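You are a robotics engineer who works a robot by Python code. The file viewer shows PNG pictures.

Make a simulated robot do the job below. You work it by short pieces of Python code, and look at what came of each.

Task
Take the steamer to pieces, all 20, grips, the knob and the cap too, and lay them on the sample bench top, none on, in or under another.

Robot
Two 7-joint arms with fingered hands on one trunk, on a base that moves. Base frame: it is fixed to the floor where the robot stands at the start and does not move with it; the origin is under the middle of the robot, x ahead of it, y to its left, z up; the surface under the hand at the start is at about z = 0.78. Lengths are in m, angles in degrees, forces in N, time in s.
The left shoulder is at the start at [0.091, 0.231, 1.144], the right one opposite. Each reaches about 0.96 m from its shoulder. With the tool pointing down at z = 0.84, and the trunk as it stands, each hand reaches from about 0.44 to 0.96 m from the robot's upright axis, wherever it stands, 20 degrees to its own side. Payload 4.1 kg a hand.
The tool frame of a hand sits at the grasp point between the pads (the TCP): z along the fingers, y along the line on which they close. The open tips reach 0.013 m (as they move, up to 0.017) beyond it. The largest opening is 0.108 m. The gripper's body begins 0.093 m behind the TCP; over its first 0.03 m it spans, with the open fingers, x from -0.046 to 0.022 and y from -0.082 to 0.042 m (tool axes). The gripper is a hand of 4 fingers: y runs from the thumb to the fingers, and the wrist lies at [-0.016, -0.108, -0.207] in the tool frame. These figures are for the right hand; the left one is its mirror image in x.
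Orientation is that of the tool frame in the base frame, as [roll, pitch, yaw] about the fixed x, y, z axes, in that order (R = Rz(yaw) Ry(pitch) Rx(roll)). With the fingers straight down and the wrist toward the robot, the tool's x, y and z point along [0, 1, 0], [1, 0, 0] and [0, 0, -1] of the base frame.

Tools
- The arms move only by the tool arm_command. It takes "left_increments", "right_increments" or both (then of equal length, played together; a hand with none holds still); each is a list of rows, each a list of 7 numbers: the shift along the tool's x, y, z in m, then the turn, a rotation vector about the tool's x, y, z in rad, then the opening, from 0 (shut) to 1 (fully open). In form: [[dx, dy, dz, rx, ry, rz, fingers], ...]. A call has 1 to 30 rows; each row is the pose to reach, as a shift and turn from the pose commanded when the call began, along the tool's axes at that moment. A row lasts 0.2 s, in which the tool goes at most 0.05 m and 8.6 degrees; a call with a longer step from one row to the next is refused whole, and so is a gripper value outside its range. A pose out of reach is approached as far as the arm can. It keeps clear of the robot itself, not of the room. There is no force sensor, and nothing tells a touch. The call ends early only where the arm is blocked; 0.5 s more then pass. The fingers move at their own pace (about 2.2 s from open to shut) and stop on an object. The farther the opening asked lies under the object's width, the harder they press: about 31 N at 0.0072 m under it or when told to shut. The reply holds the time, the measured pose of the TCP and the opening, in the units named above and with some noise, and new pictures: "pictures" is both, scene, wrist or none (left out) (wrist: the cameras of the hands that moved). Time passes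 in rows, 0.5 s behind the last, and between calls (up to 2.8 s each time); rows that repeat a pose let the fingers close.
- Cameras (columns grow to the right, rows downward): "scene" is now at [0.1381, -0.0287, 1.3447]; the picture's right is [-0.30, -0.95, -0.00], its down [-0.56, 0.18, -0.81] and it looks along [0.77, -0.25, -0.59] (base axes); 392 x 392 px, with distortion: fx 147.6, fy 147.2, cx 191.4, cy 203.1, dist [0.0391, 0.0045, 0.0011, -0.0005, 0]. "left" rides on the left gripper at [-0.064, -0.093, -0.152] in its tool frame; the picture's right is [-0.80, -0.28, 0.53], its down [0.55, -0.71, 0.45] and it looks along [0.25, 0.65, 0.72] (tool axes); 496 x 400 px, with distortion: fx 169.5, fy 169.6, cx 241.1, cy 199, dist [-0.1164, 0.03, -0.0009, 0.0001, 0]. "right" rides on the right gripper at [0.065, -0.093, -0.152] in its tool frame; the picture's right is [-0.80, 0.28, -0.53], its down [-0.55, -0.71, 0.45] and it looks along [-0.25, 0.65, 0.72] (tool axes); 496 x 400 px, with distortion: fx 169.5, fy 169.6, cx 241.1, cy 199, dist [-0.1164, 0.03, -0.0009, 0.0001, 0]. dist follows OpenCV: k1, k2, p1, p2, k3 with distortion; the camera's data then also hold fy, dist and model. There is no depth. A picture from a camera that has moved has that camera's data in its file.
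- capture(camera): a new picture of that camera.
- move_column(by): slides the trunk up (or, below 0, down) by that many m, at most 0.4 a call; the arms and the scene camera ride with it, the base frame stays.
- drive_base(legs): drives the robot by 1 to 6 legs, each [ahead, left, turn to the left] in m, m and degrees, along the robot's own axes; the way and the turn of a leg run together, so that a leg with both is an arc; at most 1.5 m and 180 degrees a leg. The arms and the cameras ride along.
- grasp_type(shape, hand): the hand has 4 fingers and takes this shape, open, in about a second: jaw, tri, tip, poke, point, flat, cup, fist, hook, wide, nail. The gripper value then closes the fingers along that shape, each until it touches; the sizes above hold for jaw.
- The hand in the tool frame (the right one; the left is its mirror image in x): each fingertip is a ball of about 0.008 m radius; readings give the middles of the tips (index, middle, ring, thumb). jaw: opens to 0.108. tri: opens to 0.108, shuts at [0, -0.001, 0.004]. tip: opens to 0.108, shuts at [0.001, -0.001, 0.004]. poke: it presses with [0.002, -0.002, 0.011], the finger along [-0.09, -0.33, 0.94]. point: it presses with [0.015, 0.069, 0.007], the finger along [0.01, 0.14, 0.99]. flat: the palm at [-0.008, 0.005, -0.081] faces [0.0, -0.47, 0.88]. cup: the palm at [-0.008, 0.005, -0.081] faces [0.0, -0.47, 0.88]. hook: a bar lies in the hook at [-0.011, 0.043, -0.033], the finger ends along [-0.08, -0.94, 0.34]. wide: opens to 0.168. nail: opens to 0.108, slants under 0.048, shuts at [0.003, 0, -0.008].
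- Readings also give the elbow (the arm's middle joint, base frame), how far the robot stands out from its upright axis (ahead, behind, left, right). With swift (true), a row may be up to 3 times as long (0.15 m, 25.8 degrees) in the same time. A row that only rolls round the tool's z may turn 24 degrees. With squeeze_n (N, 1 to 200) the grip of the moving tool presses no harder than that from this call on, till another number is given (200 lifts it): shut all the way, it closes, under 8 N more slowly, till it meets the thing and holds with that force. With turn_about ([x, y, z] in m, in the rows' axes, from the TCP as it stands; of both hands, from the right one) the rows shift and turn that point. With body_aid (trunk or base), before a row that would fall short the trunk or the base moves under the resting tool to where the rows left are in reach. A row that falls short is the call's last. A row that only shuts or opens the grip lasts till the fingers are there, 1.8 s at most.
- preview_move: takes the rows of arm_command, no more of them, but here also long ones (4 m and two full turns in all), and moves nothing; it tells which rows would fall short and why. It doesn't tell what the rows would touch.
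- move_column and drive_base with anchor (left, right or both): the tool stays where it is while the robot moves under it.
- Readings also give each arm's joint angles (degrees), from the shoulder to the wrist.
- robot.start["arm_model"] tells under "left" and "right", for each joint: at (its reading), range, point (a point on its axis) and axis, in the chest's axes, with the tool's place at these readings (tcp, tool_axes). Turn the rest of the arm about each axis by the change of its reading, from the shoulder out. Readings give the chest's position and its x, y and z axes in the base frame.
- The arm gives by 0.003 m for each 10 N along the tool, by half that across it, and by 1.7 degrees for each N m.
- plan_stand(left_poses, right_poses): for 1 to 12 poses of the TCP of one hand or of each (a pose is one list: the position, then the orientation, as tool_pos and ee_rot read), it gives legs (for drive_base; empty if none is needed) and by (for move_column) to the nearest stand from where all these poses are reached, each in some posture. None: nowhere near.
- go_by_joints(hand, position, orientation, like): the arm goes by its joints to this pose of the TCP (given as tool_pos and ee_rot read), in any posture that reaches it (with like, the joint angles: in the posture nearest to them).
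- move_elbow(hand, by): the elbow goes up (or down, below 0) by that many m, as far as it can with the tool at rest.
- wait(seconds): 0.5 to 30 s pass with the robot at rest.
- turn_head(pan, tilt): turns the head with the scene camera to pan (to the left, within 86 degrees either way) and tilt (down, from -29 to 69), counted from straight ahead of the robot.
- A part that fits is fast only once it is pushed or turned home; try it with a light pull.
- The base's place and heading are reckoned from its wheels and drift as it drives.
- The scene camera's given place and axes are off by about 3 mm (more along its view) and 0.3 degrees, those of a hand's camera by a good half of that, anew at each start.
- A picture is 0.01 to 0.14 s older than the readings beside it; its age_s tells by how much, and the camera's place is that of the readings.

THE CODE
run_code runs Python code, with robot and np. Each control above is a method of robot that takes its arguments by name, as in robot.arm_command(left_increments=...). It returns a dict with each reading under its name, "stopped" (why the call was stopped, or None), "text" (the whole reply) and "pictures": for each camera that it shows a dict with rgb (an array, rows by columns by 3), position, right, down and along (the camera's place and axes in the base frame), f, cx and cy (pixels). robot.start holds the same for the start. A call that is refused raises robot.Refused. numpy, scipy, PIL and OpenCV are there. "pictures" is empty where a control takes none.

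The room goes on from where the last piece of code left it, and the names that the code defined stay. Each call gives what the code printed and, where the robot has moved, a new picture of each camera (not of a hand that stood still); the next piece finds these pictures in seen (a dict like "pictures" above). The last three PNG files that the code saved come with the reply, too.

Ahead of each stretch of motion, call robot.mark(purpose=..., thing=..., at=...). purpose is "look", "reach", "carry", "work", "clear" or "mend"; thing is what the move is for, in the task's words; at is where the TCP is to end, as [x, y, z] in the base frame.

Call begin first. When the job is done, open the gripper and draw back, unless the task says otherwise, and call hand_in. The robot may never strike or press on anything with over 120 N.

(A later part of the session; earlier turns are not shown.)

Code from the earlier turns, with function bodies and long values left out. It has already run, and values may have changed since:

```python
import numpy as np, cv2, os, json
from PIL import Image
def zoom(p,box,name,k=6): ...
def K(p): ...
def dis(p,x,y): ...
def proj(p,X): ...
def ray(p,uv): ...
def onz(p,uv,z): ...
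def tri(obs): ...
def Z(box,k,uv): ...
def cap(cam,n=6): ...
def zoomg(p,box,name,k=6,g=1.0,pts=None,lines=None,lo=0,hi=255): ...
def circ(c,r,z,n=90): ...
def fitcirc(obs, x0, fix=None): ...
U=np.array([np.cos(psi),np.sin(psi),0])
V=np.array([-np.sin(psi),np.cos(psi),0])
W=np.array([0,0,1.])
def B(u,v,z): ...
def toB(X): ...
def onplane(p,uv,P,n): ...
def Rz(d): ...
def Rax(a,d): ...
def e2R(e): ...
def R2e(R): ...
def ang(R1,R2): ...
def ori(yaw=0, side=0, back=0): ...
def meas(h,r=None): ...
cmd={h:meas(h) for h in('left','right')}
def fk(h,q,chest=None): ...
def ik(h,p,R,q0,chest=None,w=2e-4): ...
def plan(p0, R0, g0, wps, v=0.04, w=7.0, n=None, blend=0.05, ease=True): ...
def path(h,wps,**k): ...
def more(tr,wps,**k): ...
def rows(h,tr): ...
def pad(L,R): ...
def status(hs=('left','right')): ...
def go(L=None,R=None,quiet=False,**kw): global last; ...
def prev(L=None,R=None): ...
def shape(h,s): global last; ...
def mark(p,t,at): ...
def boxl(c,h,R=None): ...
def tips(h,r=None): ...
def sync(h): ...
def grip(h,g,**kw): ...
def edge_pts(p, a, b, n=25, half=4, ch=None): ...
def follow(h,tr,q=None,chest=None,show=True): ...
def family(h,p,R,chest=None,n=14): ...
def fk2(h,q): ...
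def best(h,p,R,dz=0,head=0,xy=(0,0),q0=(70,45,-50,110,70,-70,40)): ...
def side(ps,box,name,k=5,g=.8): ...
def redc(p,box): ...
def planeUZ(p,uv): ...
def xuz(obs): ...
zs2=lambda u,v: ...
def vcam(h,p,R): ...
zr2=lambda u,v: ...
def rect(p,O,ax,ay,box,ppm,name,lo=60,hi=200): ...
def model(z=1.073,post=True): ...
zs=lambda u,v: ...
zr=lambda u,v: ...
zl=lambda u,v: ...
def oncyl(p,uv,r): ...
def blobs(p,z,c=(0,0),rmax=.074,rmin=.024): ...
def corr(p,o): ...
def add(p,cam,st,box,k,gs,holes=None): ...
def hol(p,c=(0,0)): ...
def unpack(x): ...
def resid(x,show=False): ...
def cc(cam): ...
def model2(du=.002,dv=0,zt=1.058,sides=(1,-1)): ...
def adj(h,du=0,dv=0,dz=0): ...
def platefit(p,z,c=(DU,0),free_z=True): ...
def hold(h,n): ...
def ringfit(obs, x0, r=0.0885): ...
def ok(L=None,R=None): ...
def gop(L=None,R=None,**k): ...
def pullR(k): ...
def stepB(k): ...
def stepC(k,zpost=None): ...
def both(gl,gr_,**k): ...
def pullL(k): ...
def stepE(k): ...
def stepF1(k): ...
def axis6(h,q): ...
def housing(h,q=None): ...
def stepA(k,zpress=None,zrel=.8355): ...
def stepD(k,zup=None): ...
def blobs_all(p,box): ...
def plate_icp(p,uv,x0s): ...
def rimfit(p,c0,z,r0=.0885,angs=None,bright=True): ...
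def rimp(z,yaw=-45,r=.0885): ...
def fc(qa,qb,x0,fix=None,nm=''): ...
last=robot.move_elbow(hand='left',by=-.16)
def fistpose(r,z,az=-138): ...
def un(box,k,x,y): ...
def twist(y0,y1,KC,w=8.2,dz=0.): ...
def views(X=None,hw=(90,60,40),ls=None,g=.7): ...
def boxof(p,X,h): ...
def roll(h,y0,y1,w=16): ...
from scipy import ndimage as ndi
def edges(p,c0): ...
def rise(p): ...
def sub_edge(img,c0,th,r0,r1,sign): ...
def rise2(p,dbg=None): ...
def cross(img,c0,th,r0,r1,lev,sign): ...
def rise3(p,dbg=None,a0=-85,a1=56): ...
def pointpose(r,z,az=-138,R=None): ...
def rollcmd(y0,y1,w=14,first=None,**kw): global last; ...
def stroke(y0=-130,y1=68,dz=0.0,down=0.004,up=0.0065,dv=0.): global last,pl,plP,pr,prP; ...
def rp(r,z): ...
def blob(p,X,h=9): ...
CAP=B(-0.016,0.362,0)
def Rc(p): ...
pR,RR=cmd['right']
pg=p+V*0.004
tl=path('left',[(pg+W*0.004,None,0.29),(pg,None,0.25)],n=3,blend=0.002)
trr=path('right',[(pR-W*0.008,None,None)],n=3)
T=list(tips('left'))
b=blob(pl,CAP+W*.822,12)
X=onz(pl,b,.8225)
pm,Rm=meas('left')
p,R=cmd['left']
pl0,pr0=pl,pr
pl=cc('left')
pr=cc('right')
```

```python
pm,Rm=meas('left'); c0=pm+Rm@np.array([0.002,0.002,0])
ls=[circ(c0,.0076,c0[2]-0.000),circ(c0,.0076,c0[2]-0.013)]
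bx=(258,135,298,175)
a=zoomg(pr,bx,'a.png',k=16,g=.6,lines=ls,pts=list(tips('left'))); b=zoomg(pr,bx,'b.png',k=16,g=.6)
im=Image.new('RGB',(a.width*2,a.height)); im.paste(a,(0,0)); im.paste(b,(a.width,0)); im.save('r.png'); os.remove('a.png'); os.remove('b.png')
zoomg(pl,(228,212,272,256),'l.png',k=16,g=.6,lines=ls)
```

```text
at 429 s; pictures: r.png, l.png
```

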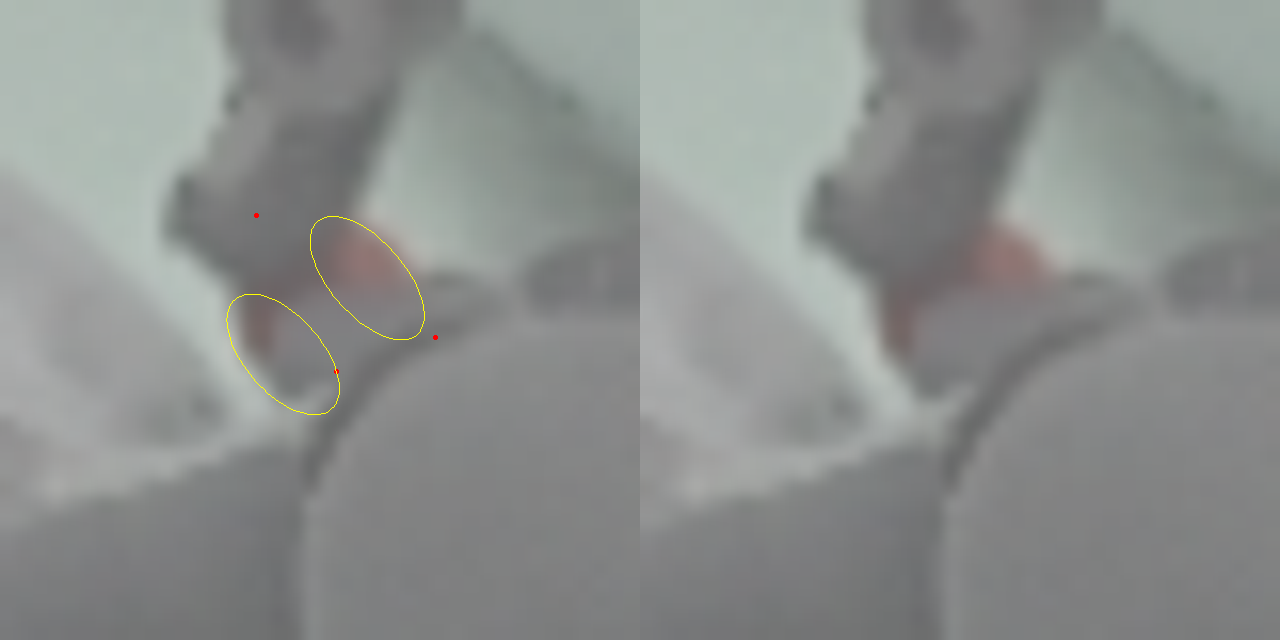

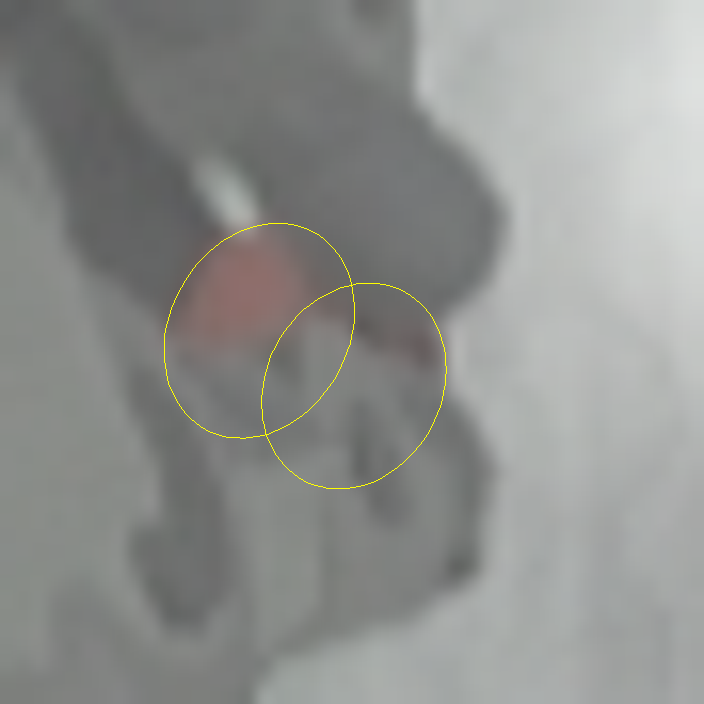

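```python
p,R=cmd['left']; pR,RR=cmd['right']
PC=B(0.052,0.428,0.7935)
tl=path('left',[(B(0.045,0.42,0.835),None,None),(PC+W*0.008,None,None)],v=0.03,blend=0.02)
tl=more(tl,[(PC,None,None)],n=2)
trr=path('right',[(pR+W*0.05,None,None),(B(-0.17,0.03,0.97),ori(42,0,5),None)],v=0.04,blend=0.03)
print(len(tl),len(trr)); follow('left',tl); q=follow('right',trr); print(housing('right',q))
ok(tl,trr)
```

```text
8 10
[ 78.  67. -98.  91. 124. -30. -44.] maxerr 0.0 elb [-0.26  0.63  1.18] wr [0.03 0.5  0.96]
[ 126.   62. -147.  144.   -2.  -28.  121.] maxerr 0.079 elb [-0.29 -0.31  1.4 ] wr [-0.22 -0.04  1.12]
(array([-0.255, -0.147,  1.109]), 1.075)
right hand would fall short: row 9, 10 (row 9: joint 3, 4 at its end (1 is at the shoulder); short by 0.014 m and 1.0 degrees; another posture of the arm reaches the last pose; with body_aid the robot looks for a place from which the rows are in reach)
left fingertips at the last pose, as now bent (base frame): [[0.699, 0.178, 0.791], [0.719, 0.177, 0.79], [0.732, 0.197, 0.865], [0.703, 0.196, 0.791]]
right fingertips at the last pose, as now bent (base frame): [[0.45, -0.103, 0.977], [0.392, -0.164, 1.03], [0.396, -0.179, 1.036], [0.42, -0.123, 1.002]]
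Traceback (most recent call last):
  File "code161", line 7, in <module>
    ok(tl,trr)
    ~~^^^^^^^^
  File "code40", line 8, in ok
    if 'every row is in reach' not in r['text']: print(r['text']); raise RuntimeError('not in reach')
                                                                   ^^^^^^^^^^^^^^^^^^^^^^^^^^^^^^^^^^
RuntimeError: not in reach
at 429 s; pictures: scene
```

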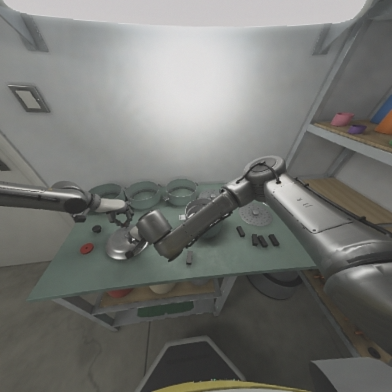

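```python
for tgt,Rr_ in ((B(-0.08,0.10,0.97),ori(42,0,10)),(B(-0.05,0.05,0.99),ori(30,0,10)),(B(-0.08,0.12,0.95),ori(42,0,15))):
    trr=path('right',[(pR+W*0.05,None,None),(tgt,Rr_,None)],v=0.04,blend=0.03)
    q=follow('right',trr); print(robot.preview_move(right_increments=rows('right',trr))['text'][:60])
```

```text
[ 87.  59. -93. 137.  34. -50.  78.] maxerr 0.0 elb [-0.22 -0.34  1.22] wr [-0.15  0.02  1.12]
every row is in reach
right fingertips at the last pose, as 
[ 88.  65. -92. 137.  37. -55.  83.] maxerr 0.0 elb [-0.25 -0.36  1.24] wr [-0.13 -0.02  1.14]
every row is in reach
right fingertips at the last pose, as 
[ 81.  56. -93. 136.  21. -52.  83.] maxerr 0.0 elb [-0.21 -0.33  1.18] wr [-0.15  0.03  1.09]
every row is in reach
right fingertips at the last pose, as
at 429 s; pictures: scene
```

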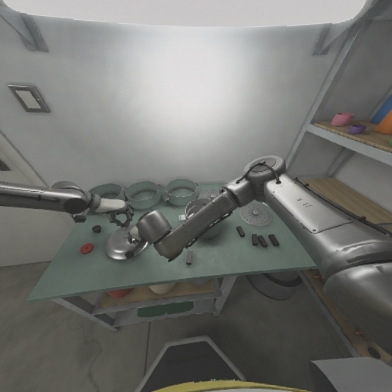

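```python
trr=path('right',[(pR+W*0.05,None,None),(B(-0.05,0.05,0.99),ori(30,0,10),None)],v=0.04,blend=0.03)
mark('carry','cap',PC)
gop(tl,trr); print(last['left_fingertips'],[toB(x) for x in tips('left')])
pl=cc('left'); pr=cc('right'); ps=cc('scene')
views(X=PC,hw=(50,30,40))
```

```text
t 431.3
left B [0.0514 0.4275 0.7943] err mm [-0.6 -0.5  0.8] rot [-0.3 -0.1 -0.1] w 0.0052 q [76.7, 67.6, -97.1, 92.6, 122.8, -29.6, -43.9] elb [-0.26    0.6381  1.1844]
right B [-0.0514  0.0477  0.99  ] err mm [-1.4 -2.3  0. ] rot [ 0.2 -0.   0.1] w 0.1037 q [87.5, 64.8, -91.8, 137.8, 35.8, -55.6, 83.7] elb [-0.2447 -0.3659  1.2314]
[[-0.0086, 0.005, 0.0036], [0.0092, 0.0119, 0.0035], [0.0269, -0.0047, -0.0716], [-0.0008, -0.0104, 0.0026]] [array([0.0462, 0.4191, 0.7907]), array([0.0651, 0.4213, 0.7909]), array([0.0728, 0.4446, 0.8659]), array([0.0459, 0.4363, 0.7916])]
at 431 s; pictures: scene, right, left, l.png, r.png, s.png
```

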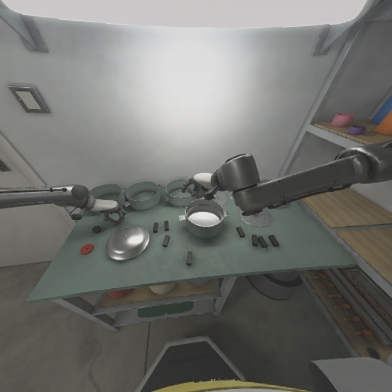

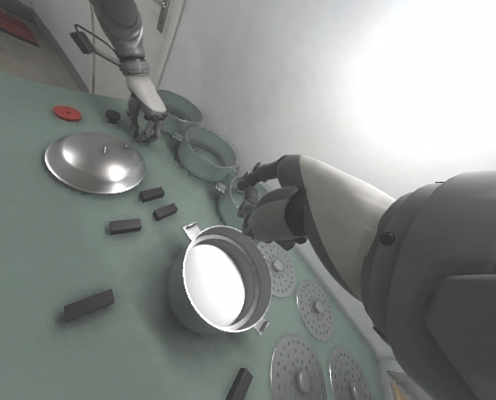

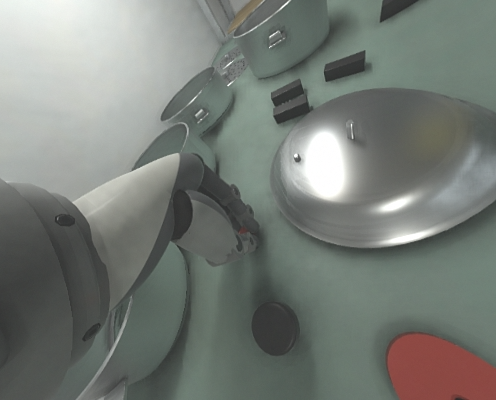

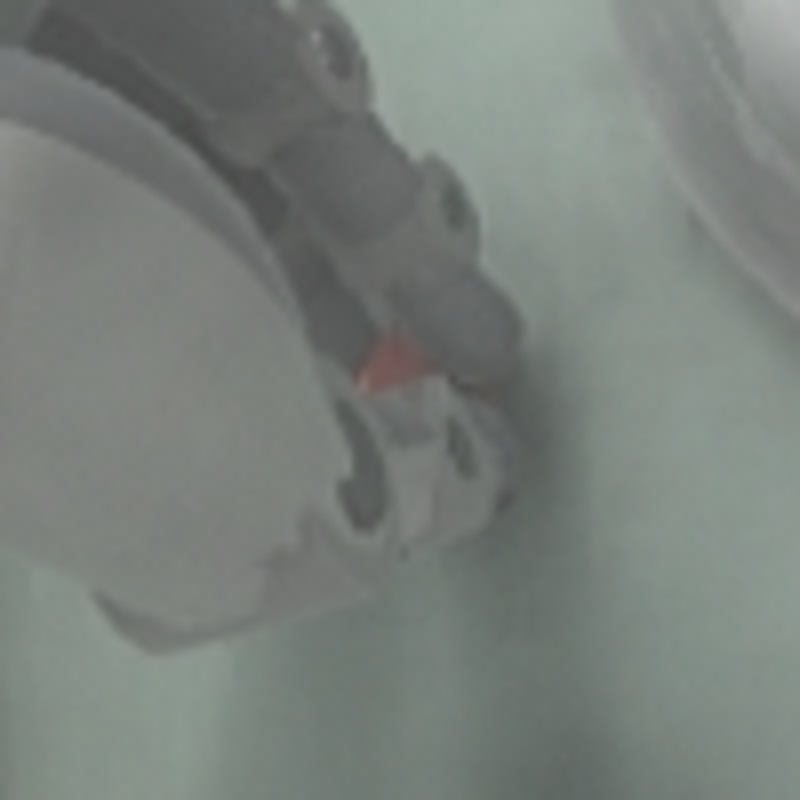

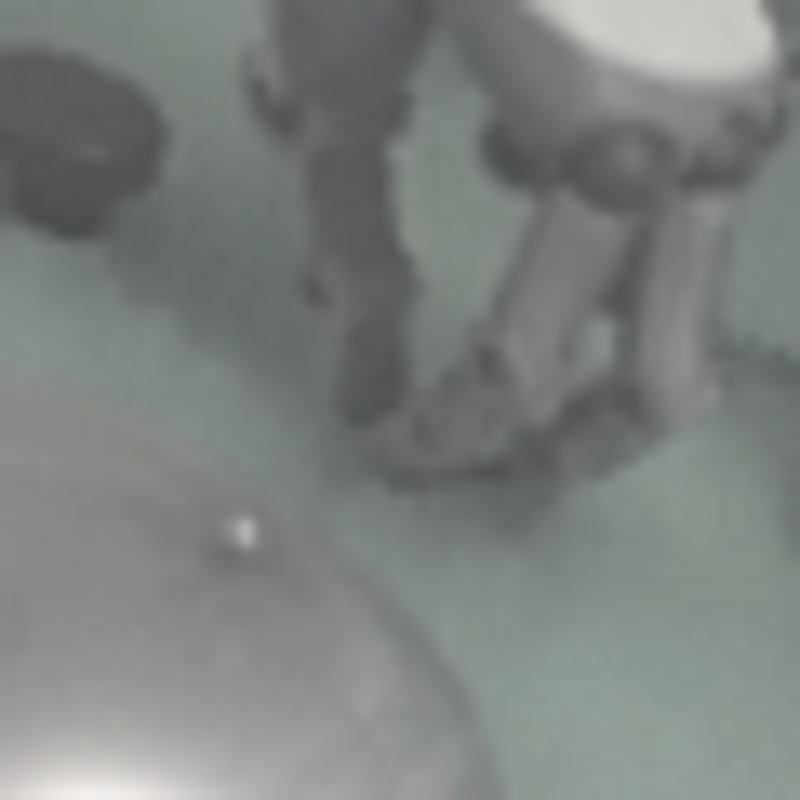

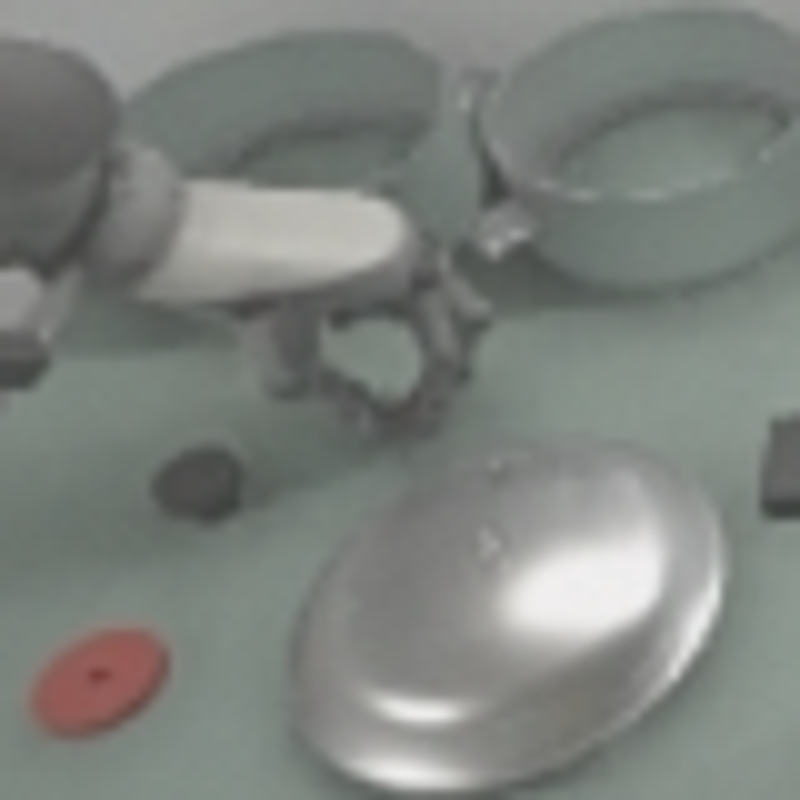

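```python
mark('clear','cap',cmd['left'][0])
grip('left',0.33)
pl=cc('left'); ps=cc('scene'); pr=cc('right')
views(X=PC,hw=(50,30,40))
```

```text
t 433.5
left B [0.0513 0.4272 0.7942] err mm [-0.7 -0.8  0.7] rot [-0.3 -0.1 -0.1] w 0.0365 q [76.8, 67.6, -97.2, 92.7, 122.7, -29.5, -43.8] elb [-0.26    0.6381  1.1844]
at 434 s; pictures: scene, left, l.png, r.png, s.png
```

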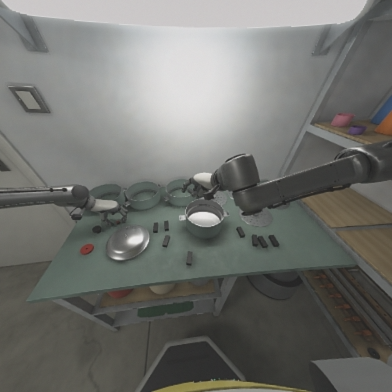

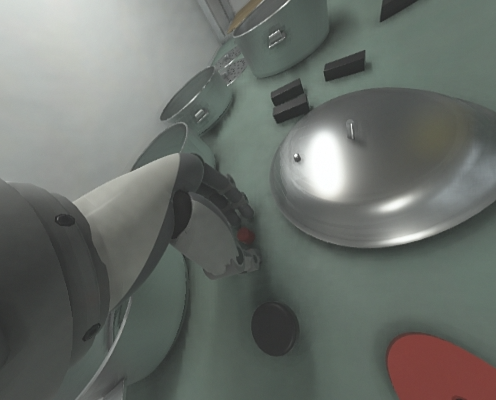

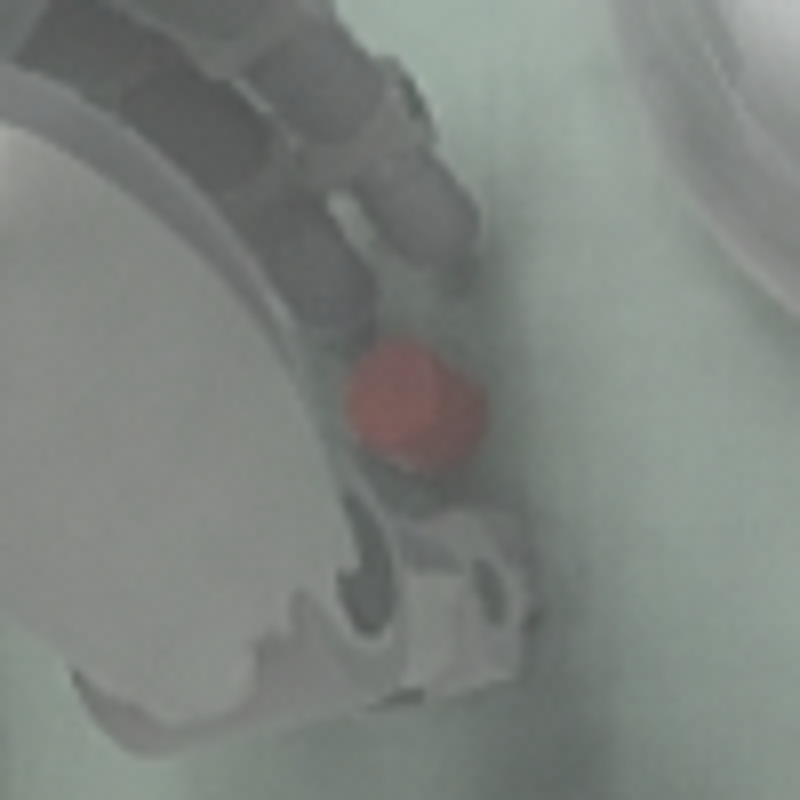

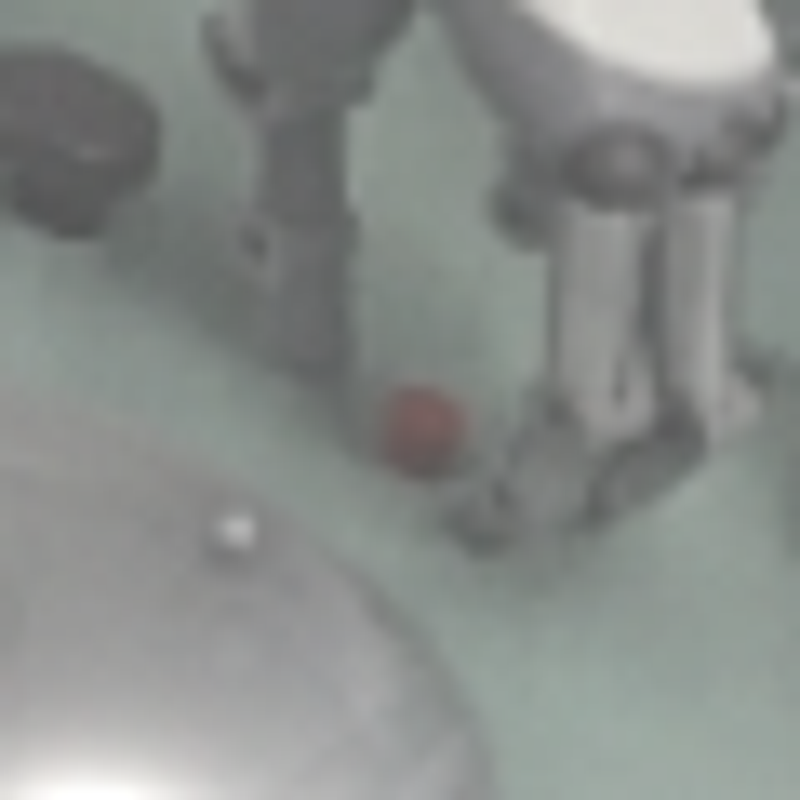

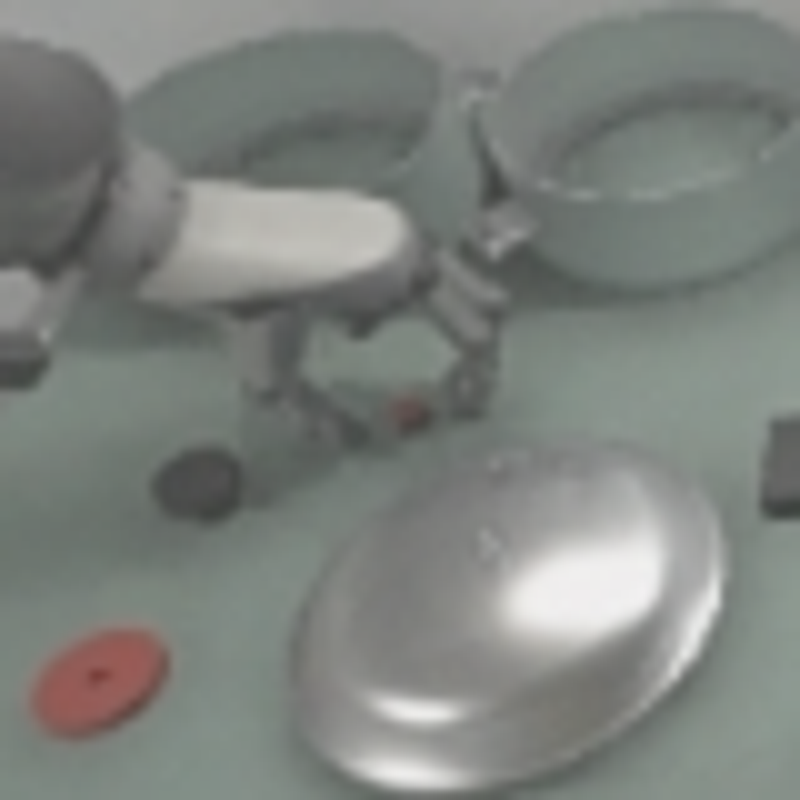

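```python
p,R=cmd['left']
pe=B(0.02,0.47,1.02)
tl=path('left',[(p+W*0.05,None,0.4),(pe,ori(-35,0,5),1.0)],v=0.04,blend=0.03)
mark('clear','cap',pe)
gop(tl,squeeze_n=200)
shape('right','jaw')
pl=cc('left'); pr=cc('right'); ps=cc('scene')
zoomg(ps,(20,160,370,310),'s.png',k=4,g=.75)
side([pl],(0,0,496,400),'l.png',k=2.5,g=.8)
side([pr],(0,0,496,400),'r.png',k=2.5,g=.8)
```

```text
t 435.6
left B [0.0199 0.4702 1.0215] err mm [-0.1  0.2  1.5] rot [-0.2 -0.1 -0.2] w 0.0817 q [110.8, 89.9, -116.3, 116.7, 99.6, -28.3, 8.7] elb [-0.3856  0.6838  1.3174]
jaw 0.1015 [[0.0088, 0.061, 0.004], [-0.0102, 0.052, 0.0042], [-0.0274, 0.0533, 0.0031], [-0.0071, -0.053, 0.0043]]
at 437 s; pictures: scene, left, s.png, l.png, r.png
```

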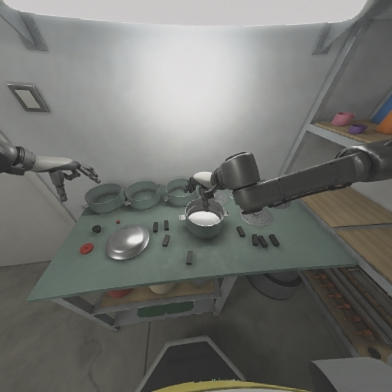

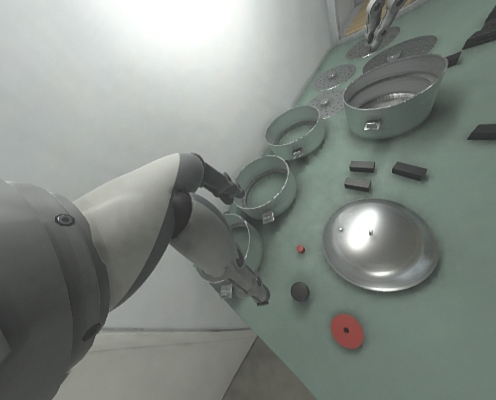

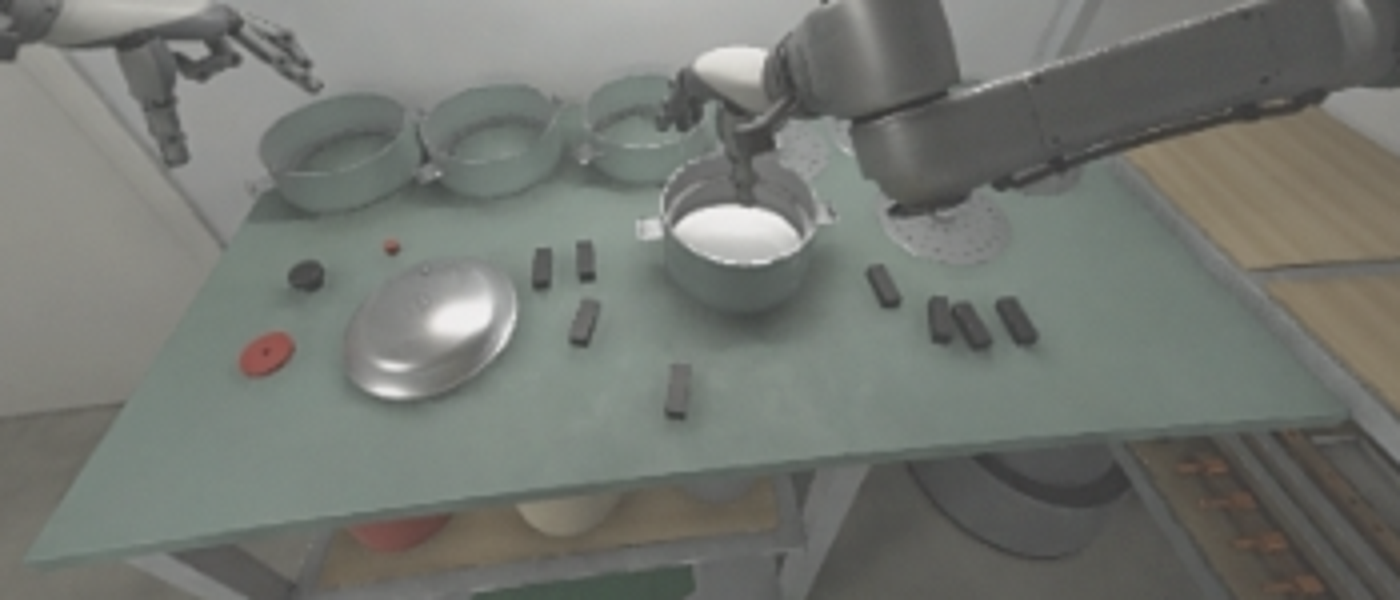

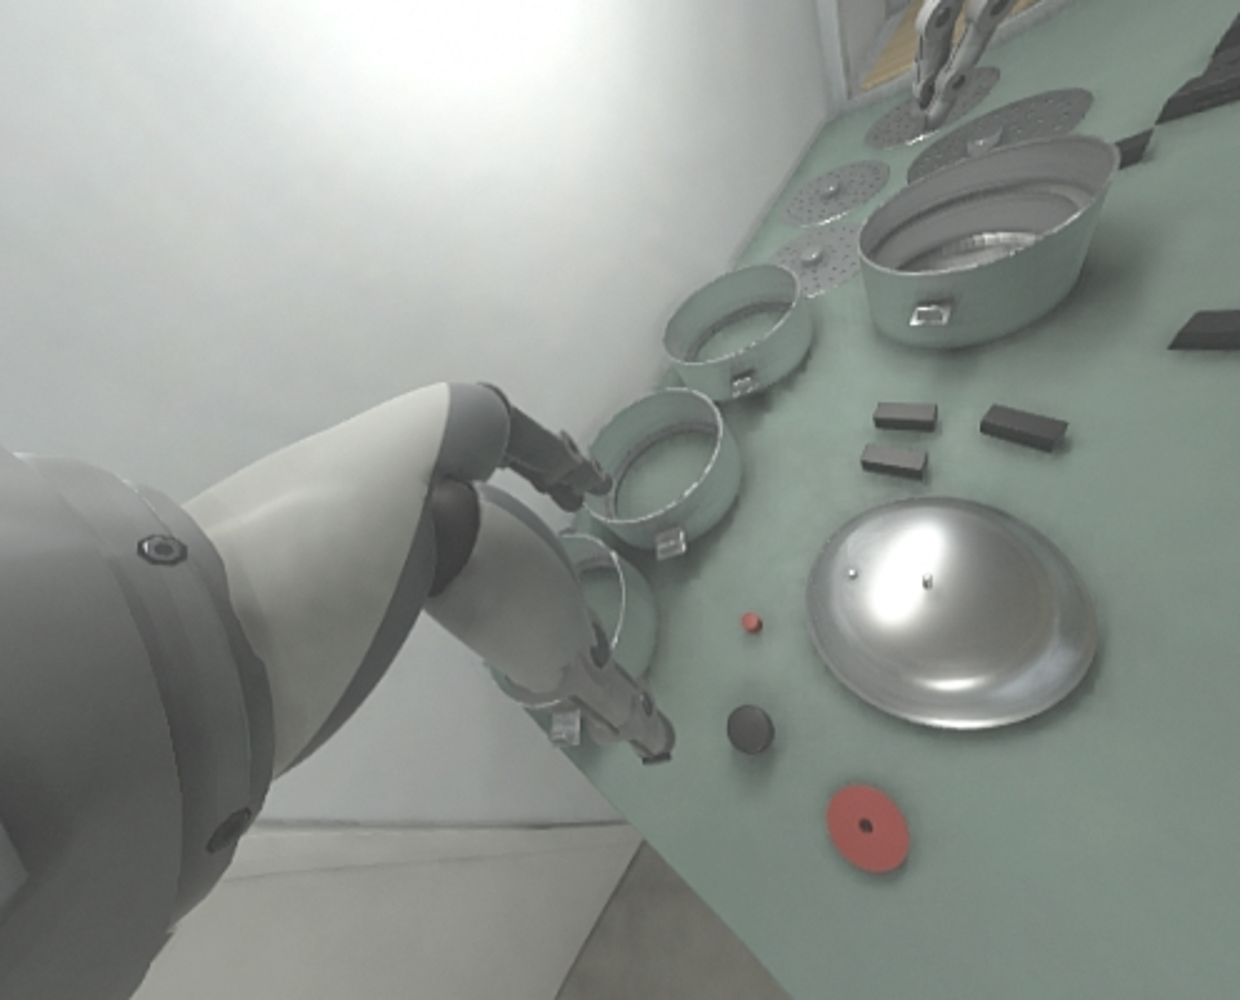

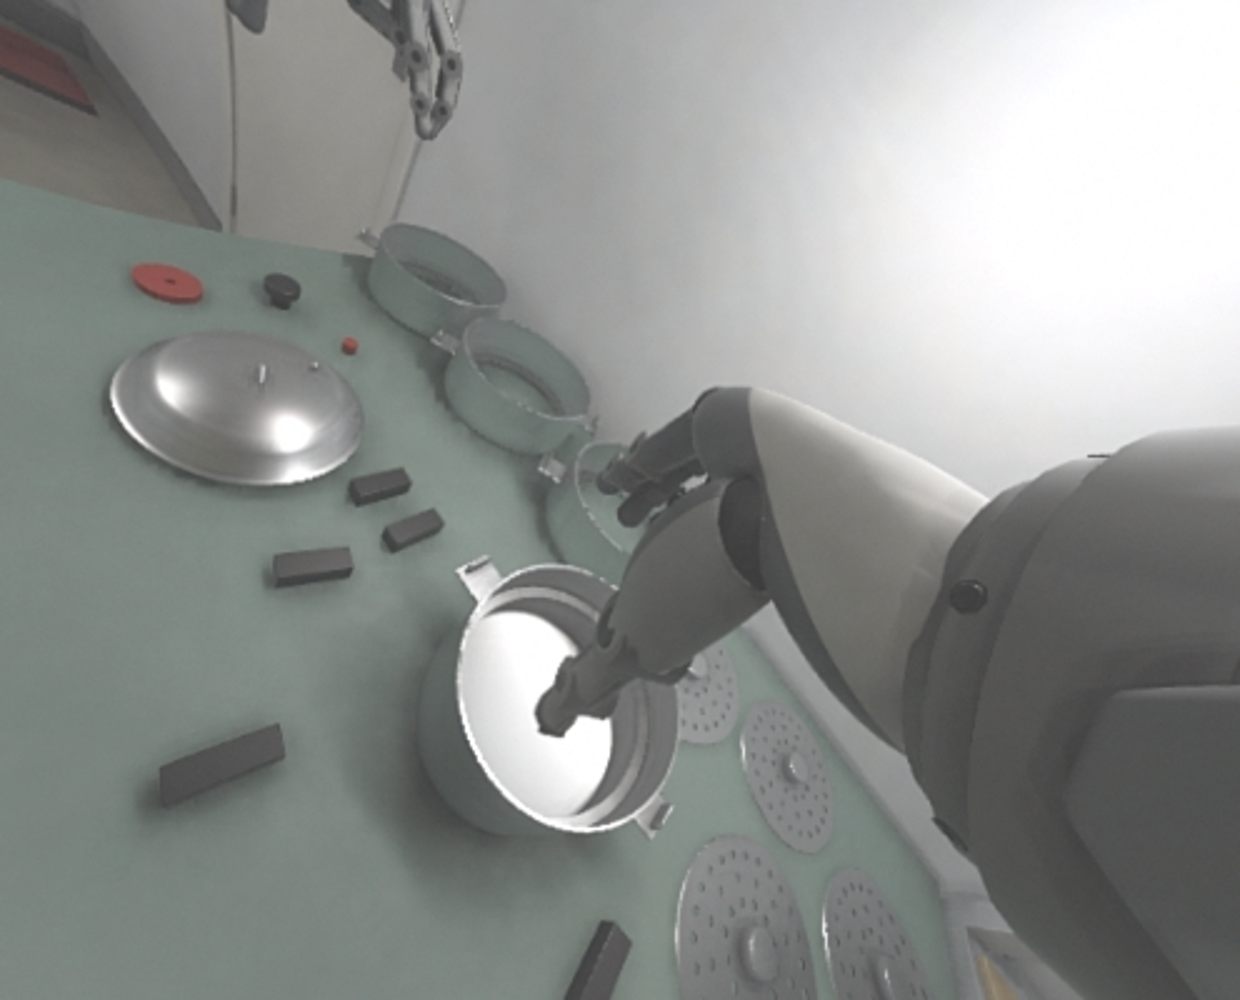

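```python
def avg(cam,n=8):
    ps_=[cc(cam) for _ in range(n)]; q=dict(ps_[0]); q['rgb']=np.mean([x['rgb'].astype(float) for x in ps_],0); return q
ps=avg('scene'); pl=avg('left'); pr=avg('right')
zoomg(ps,(230,218,290,258),'s.png',k=18,g=.7)
def top(p,z,u0,u1,v0,v1,res=0.0008):
    us=np.arange(u1,u0,-res); vs=np.arange(v1,v0,-res); uu,vv=np.meshgrid(us,vs,indexing='ij')
    X=B(0,0,z)[None]+uu.reshape(-1,1)*U+vv.reshape(-1,1)*V
    q=np.array(proj(p,X)).reshape(len(us),len(vs),2)
    return np.stack([ndi.map_coordinates(p['rgb'][...,k].astype(float),[q[...,1],q[...,0]],order=1) for k in range(3)],-1)
Image.fromarray(((top(ps,0.85,0.08,0.37,-0.03,0.67,0.0005)/255)**.8*255).astype(np.uint8)).save('l.png')
zoomg(pr,(250,230,400,400),'r.png',k=6,g=.8)
```

```text
at 437 s; pictures: s.png, l.png, r.png
```

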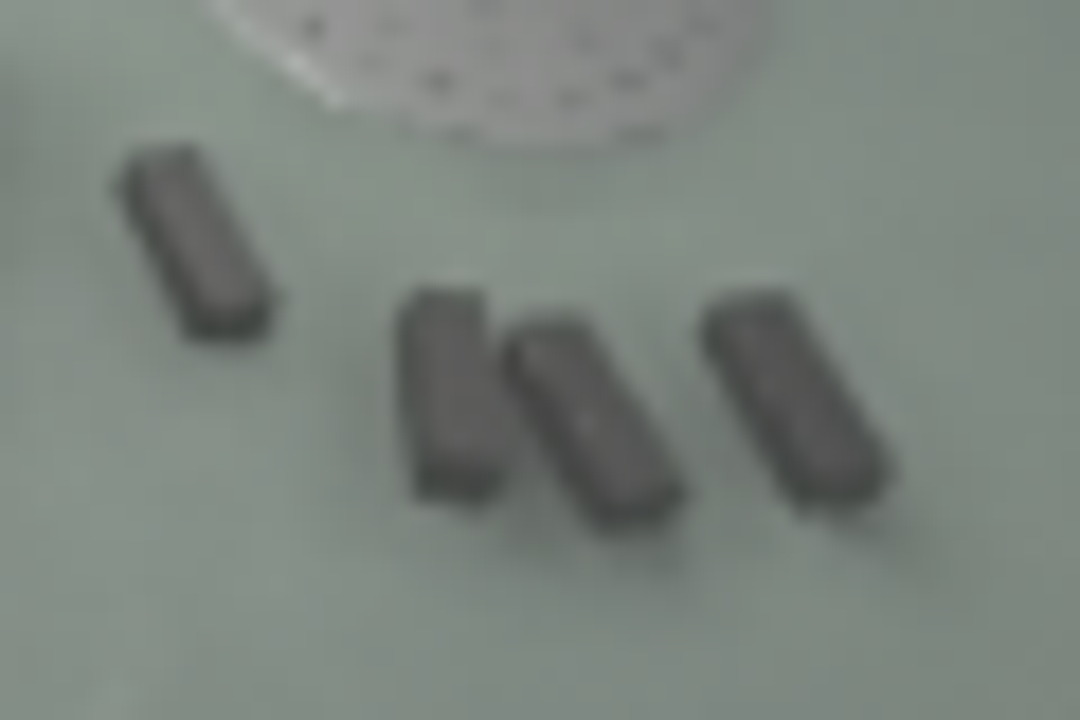

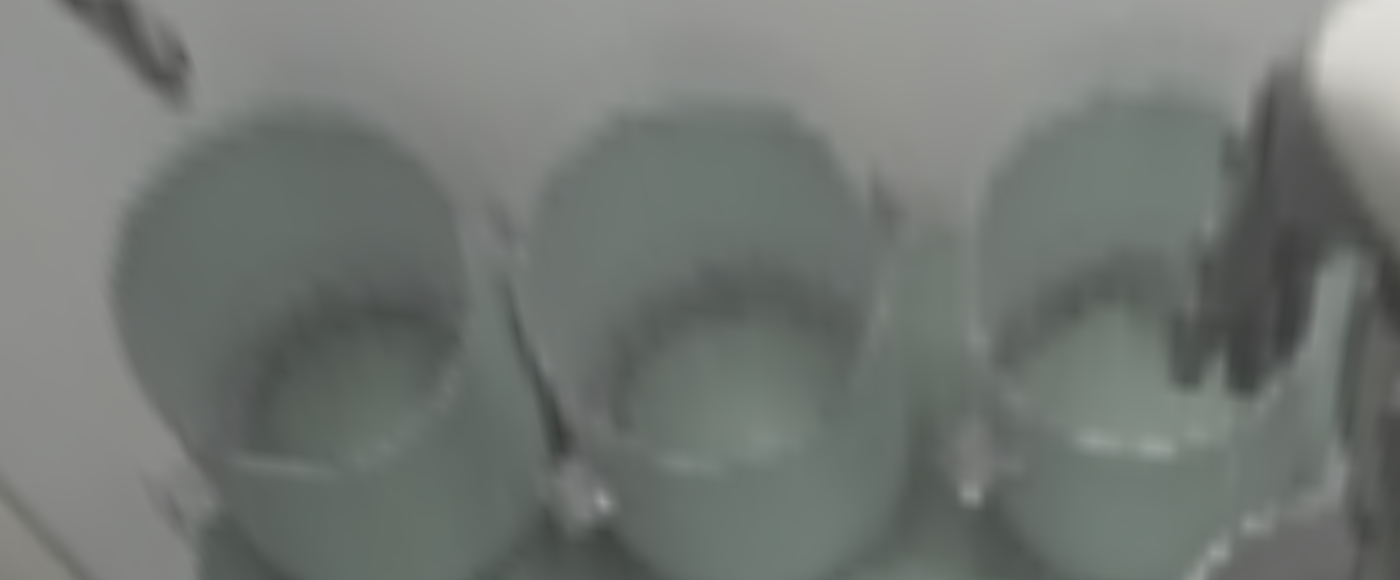

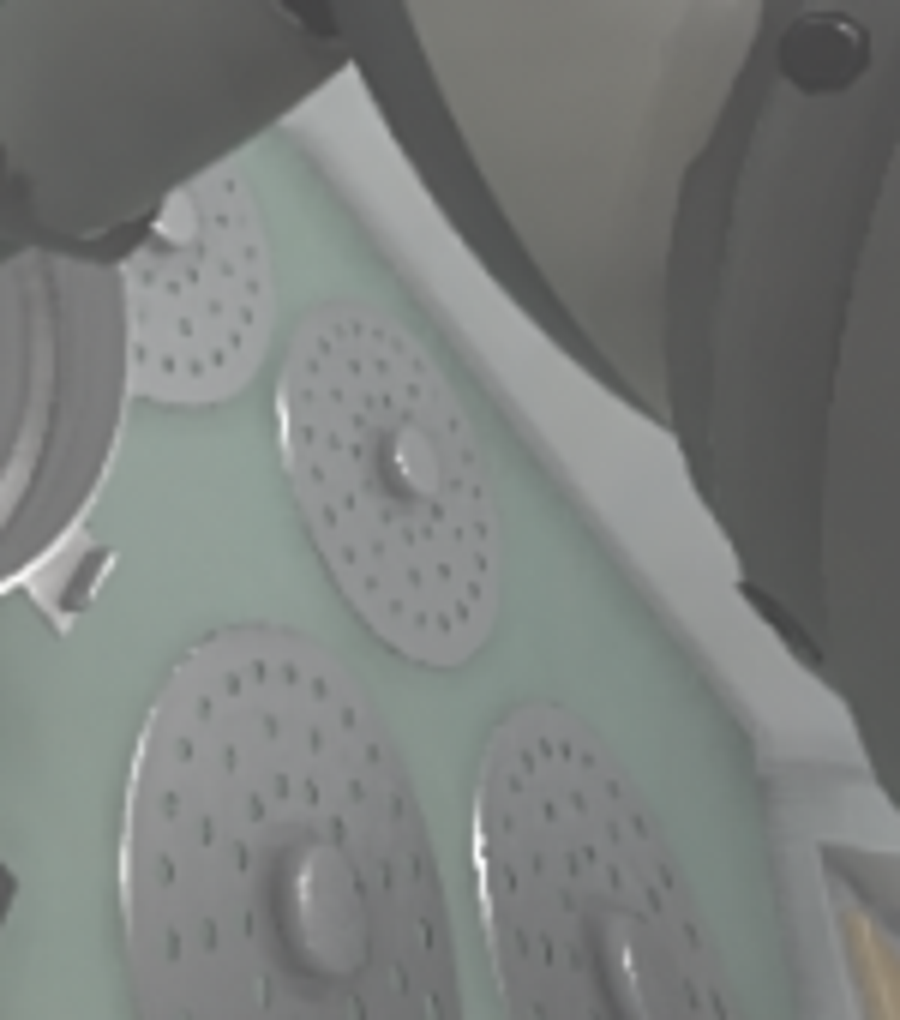

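Request:
hand_in()

```text
Handed in.
```

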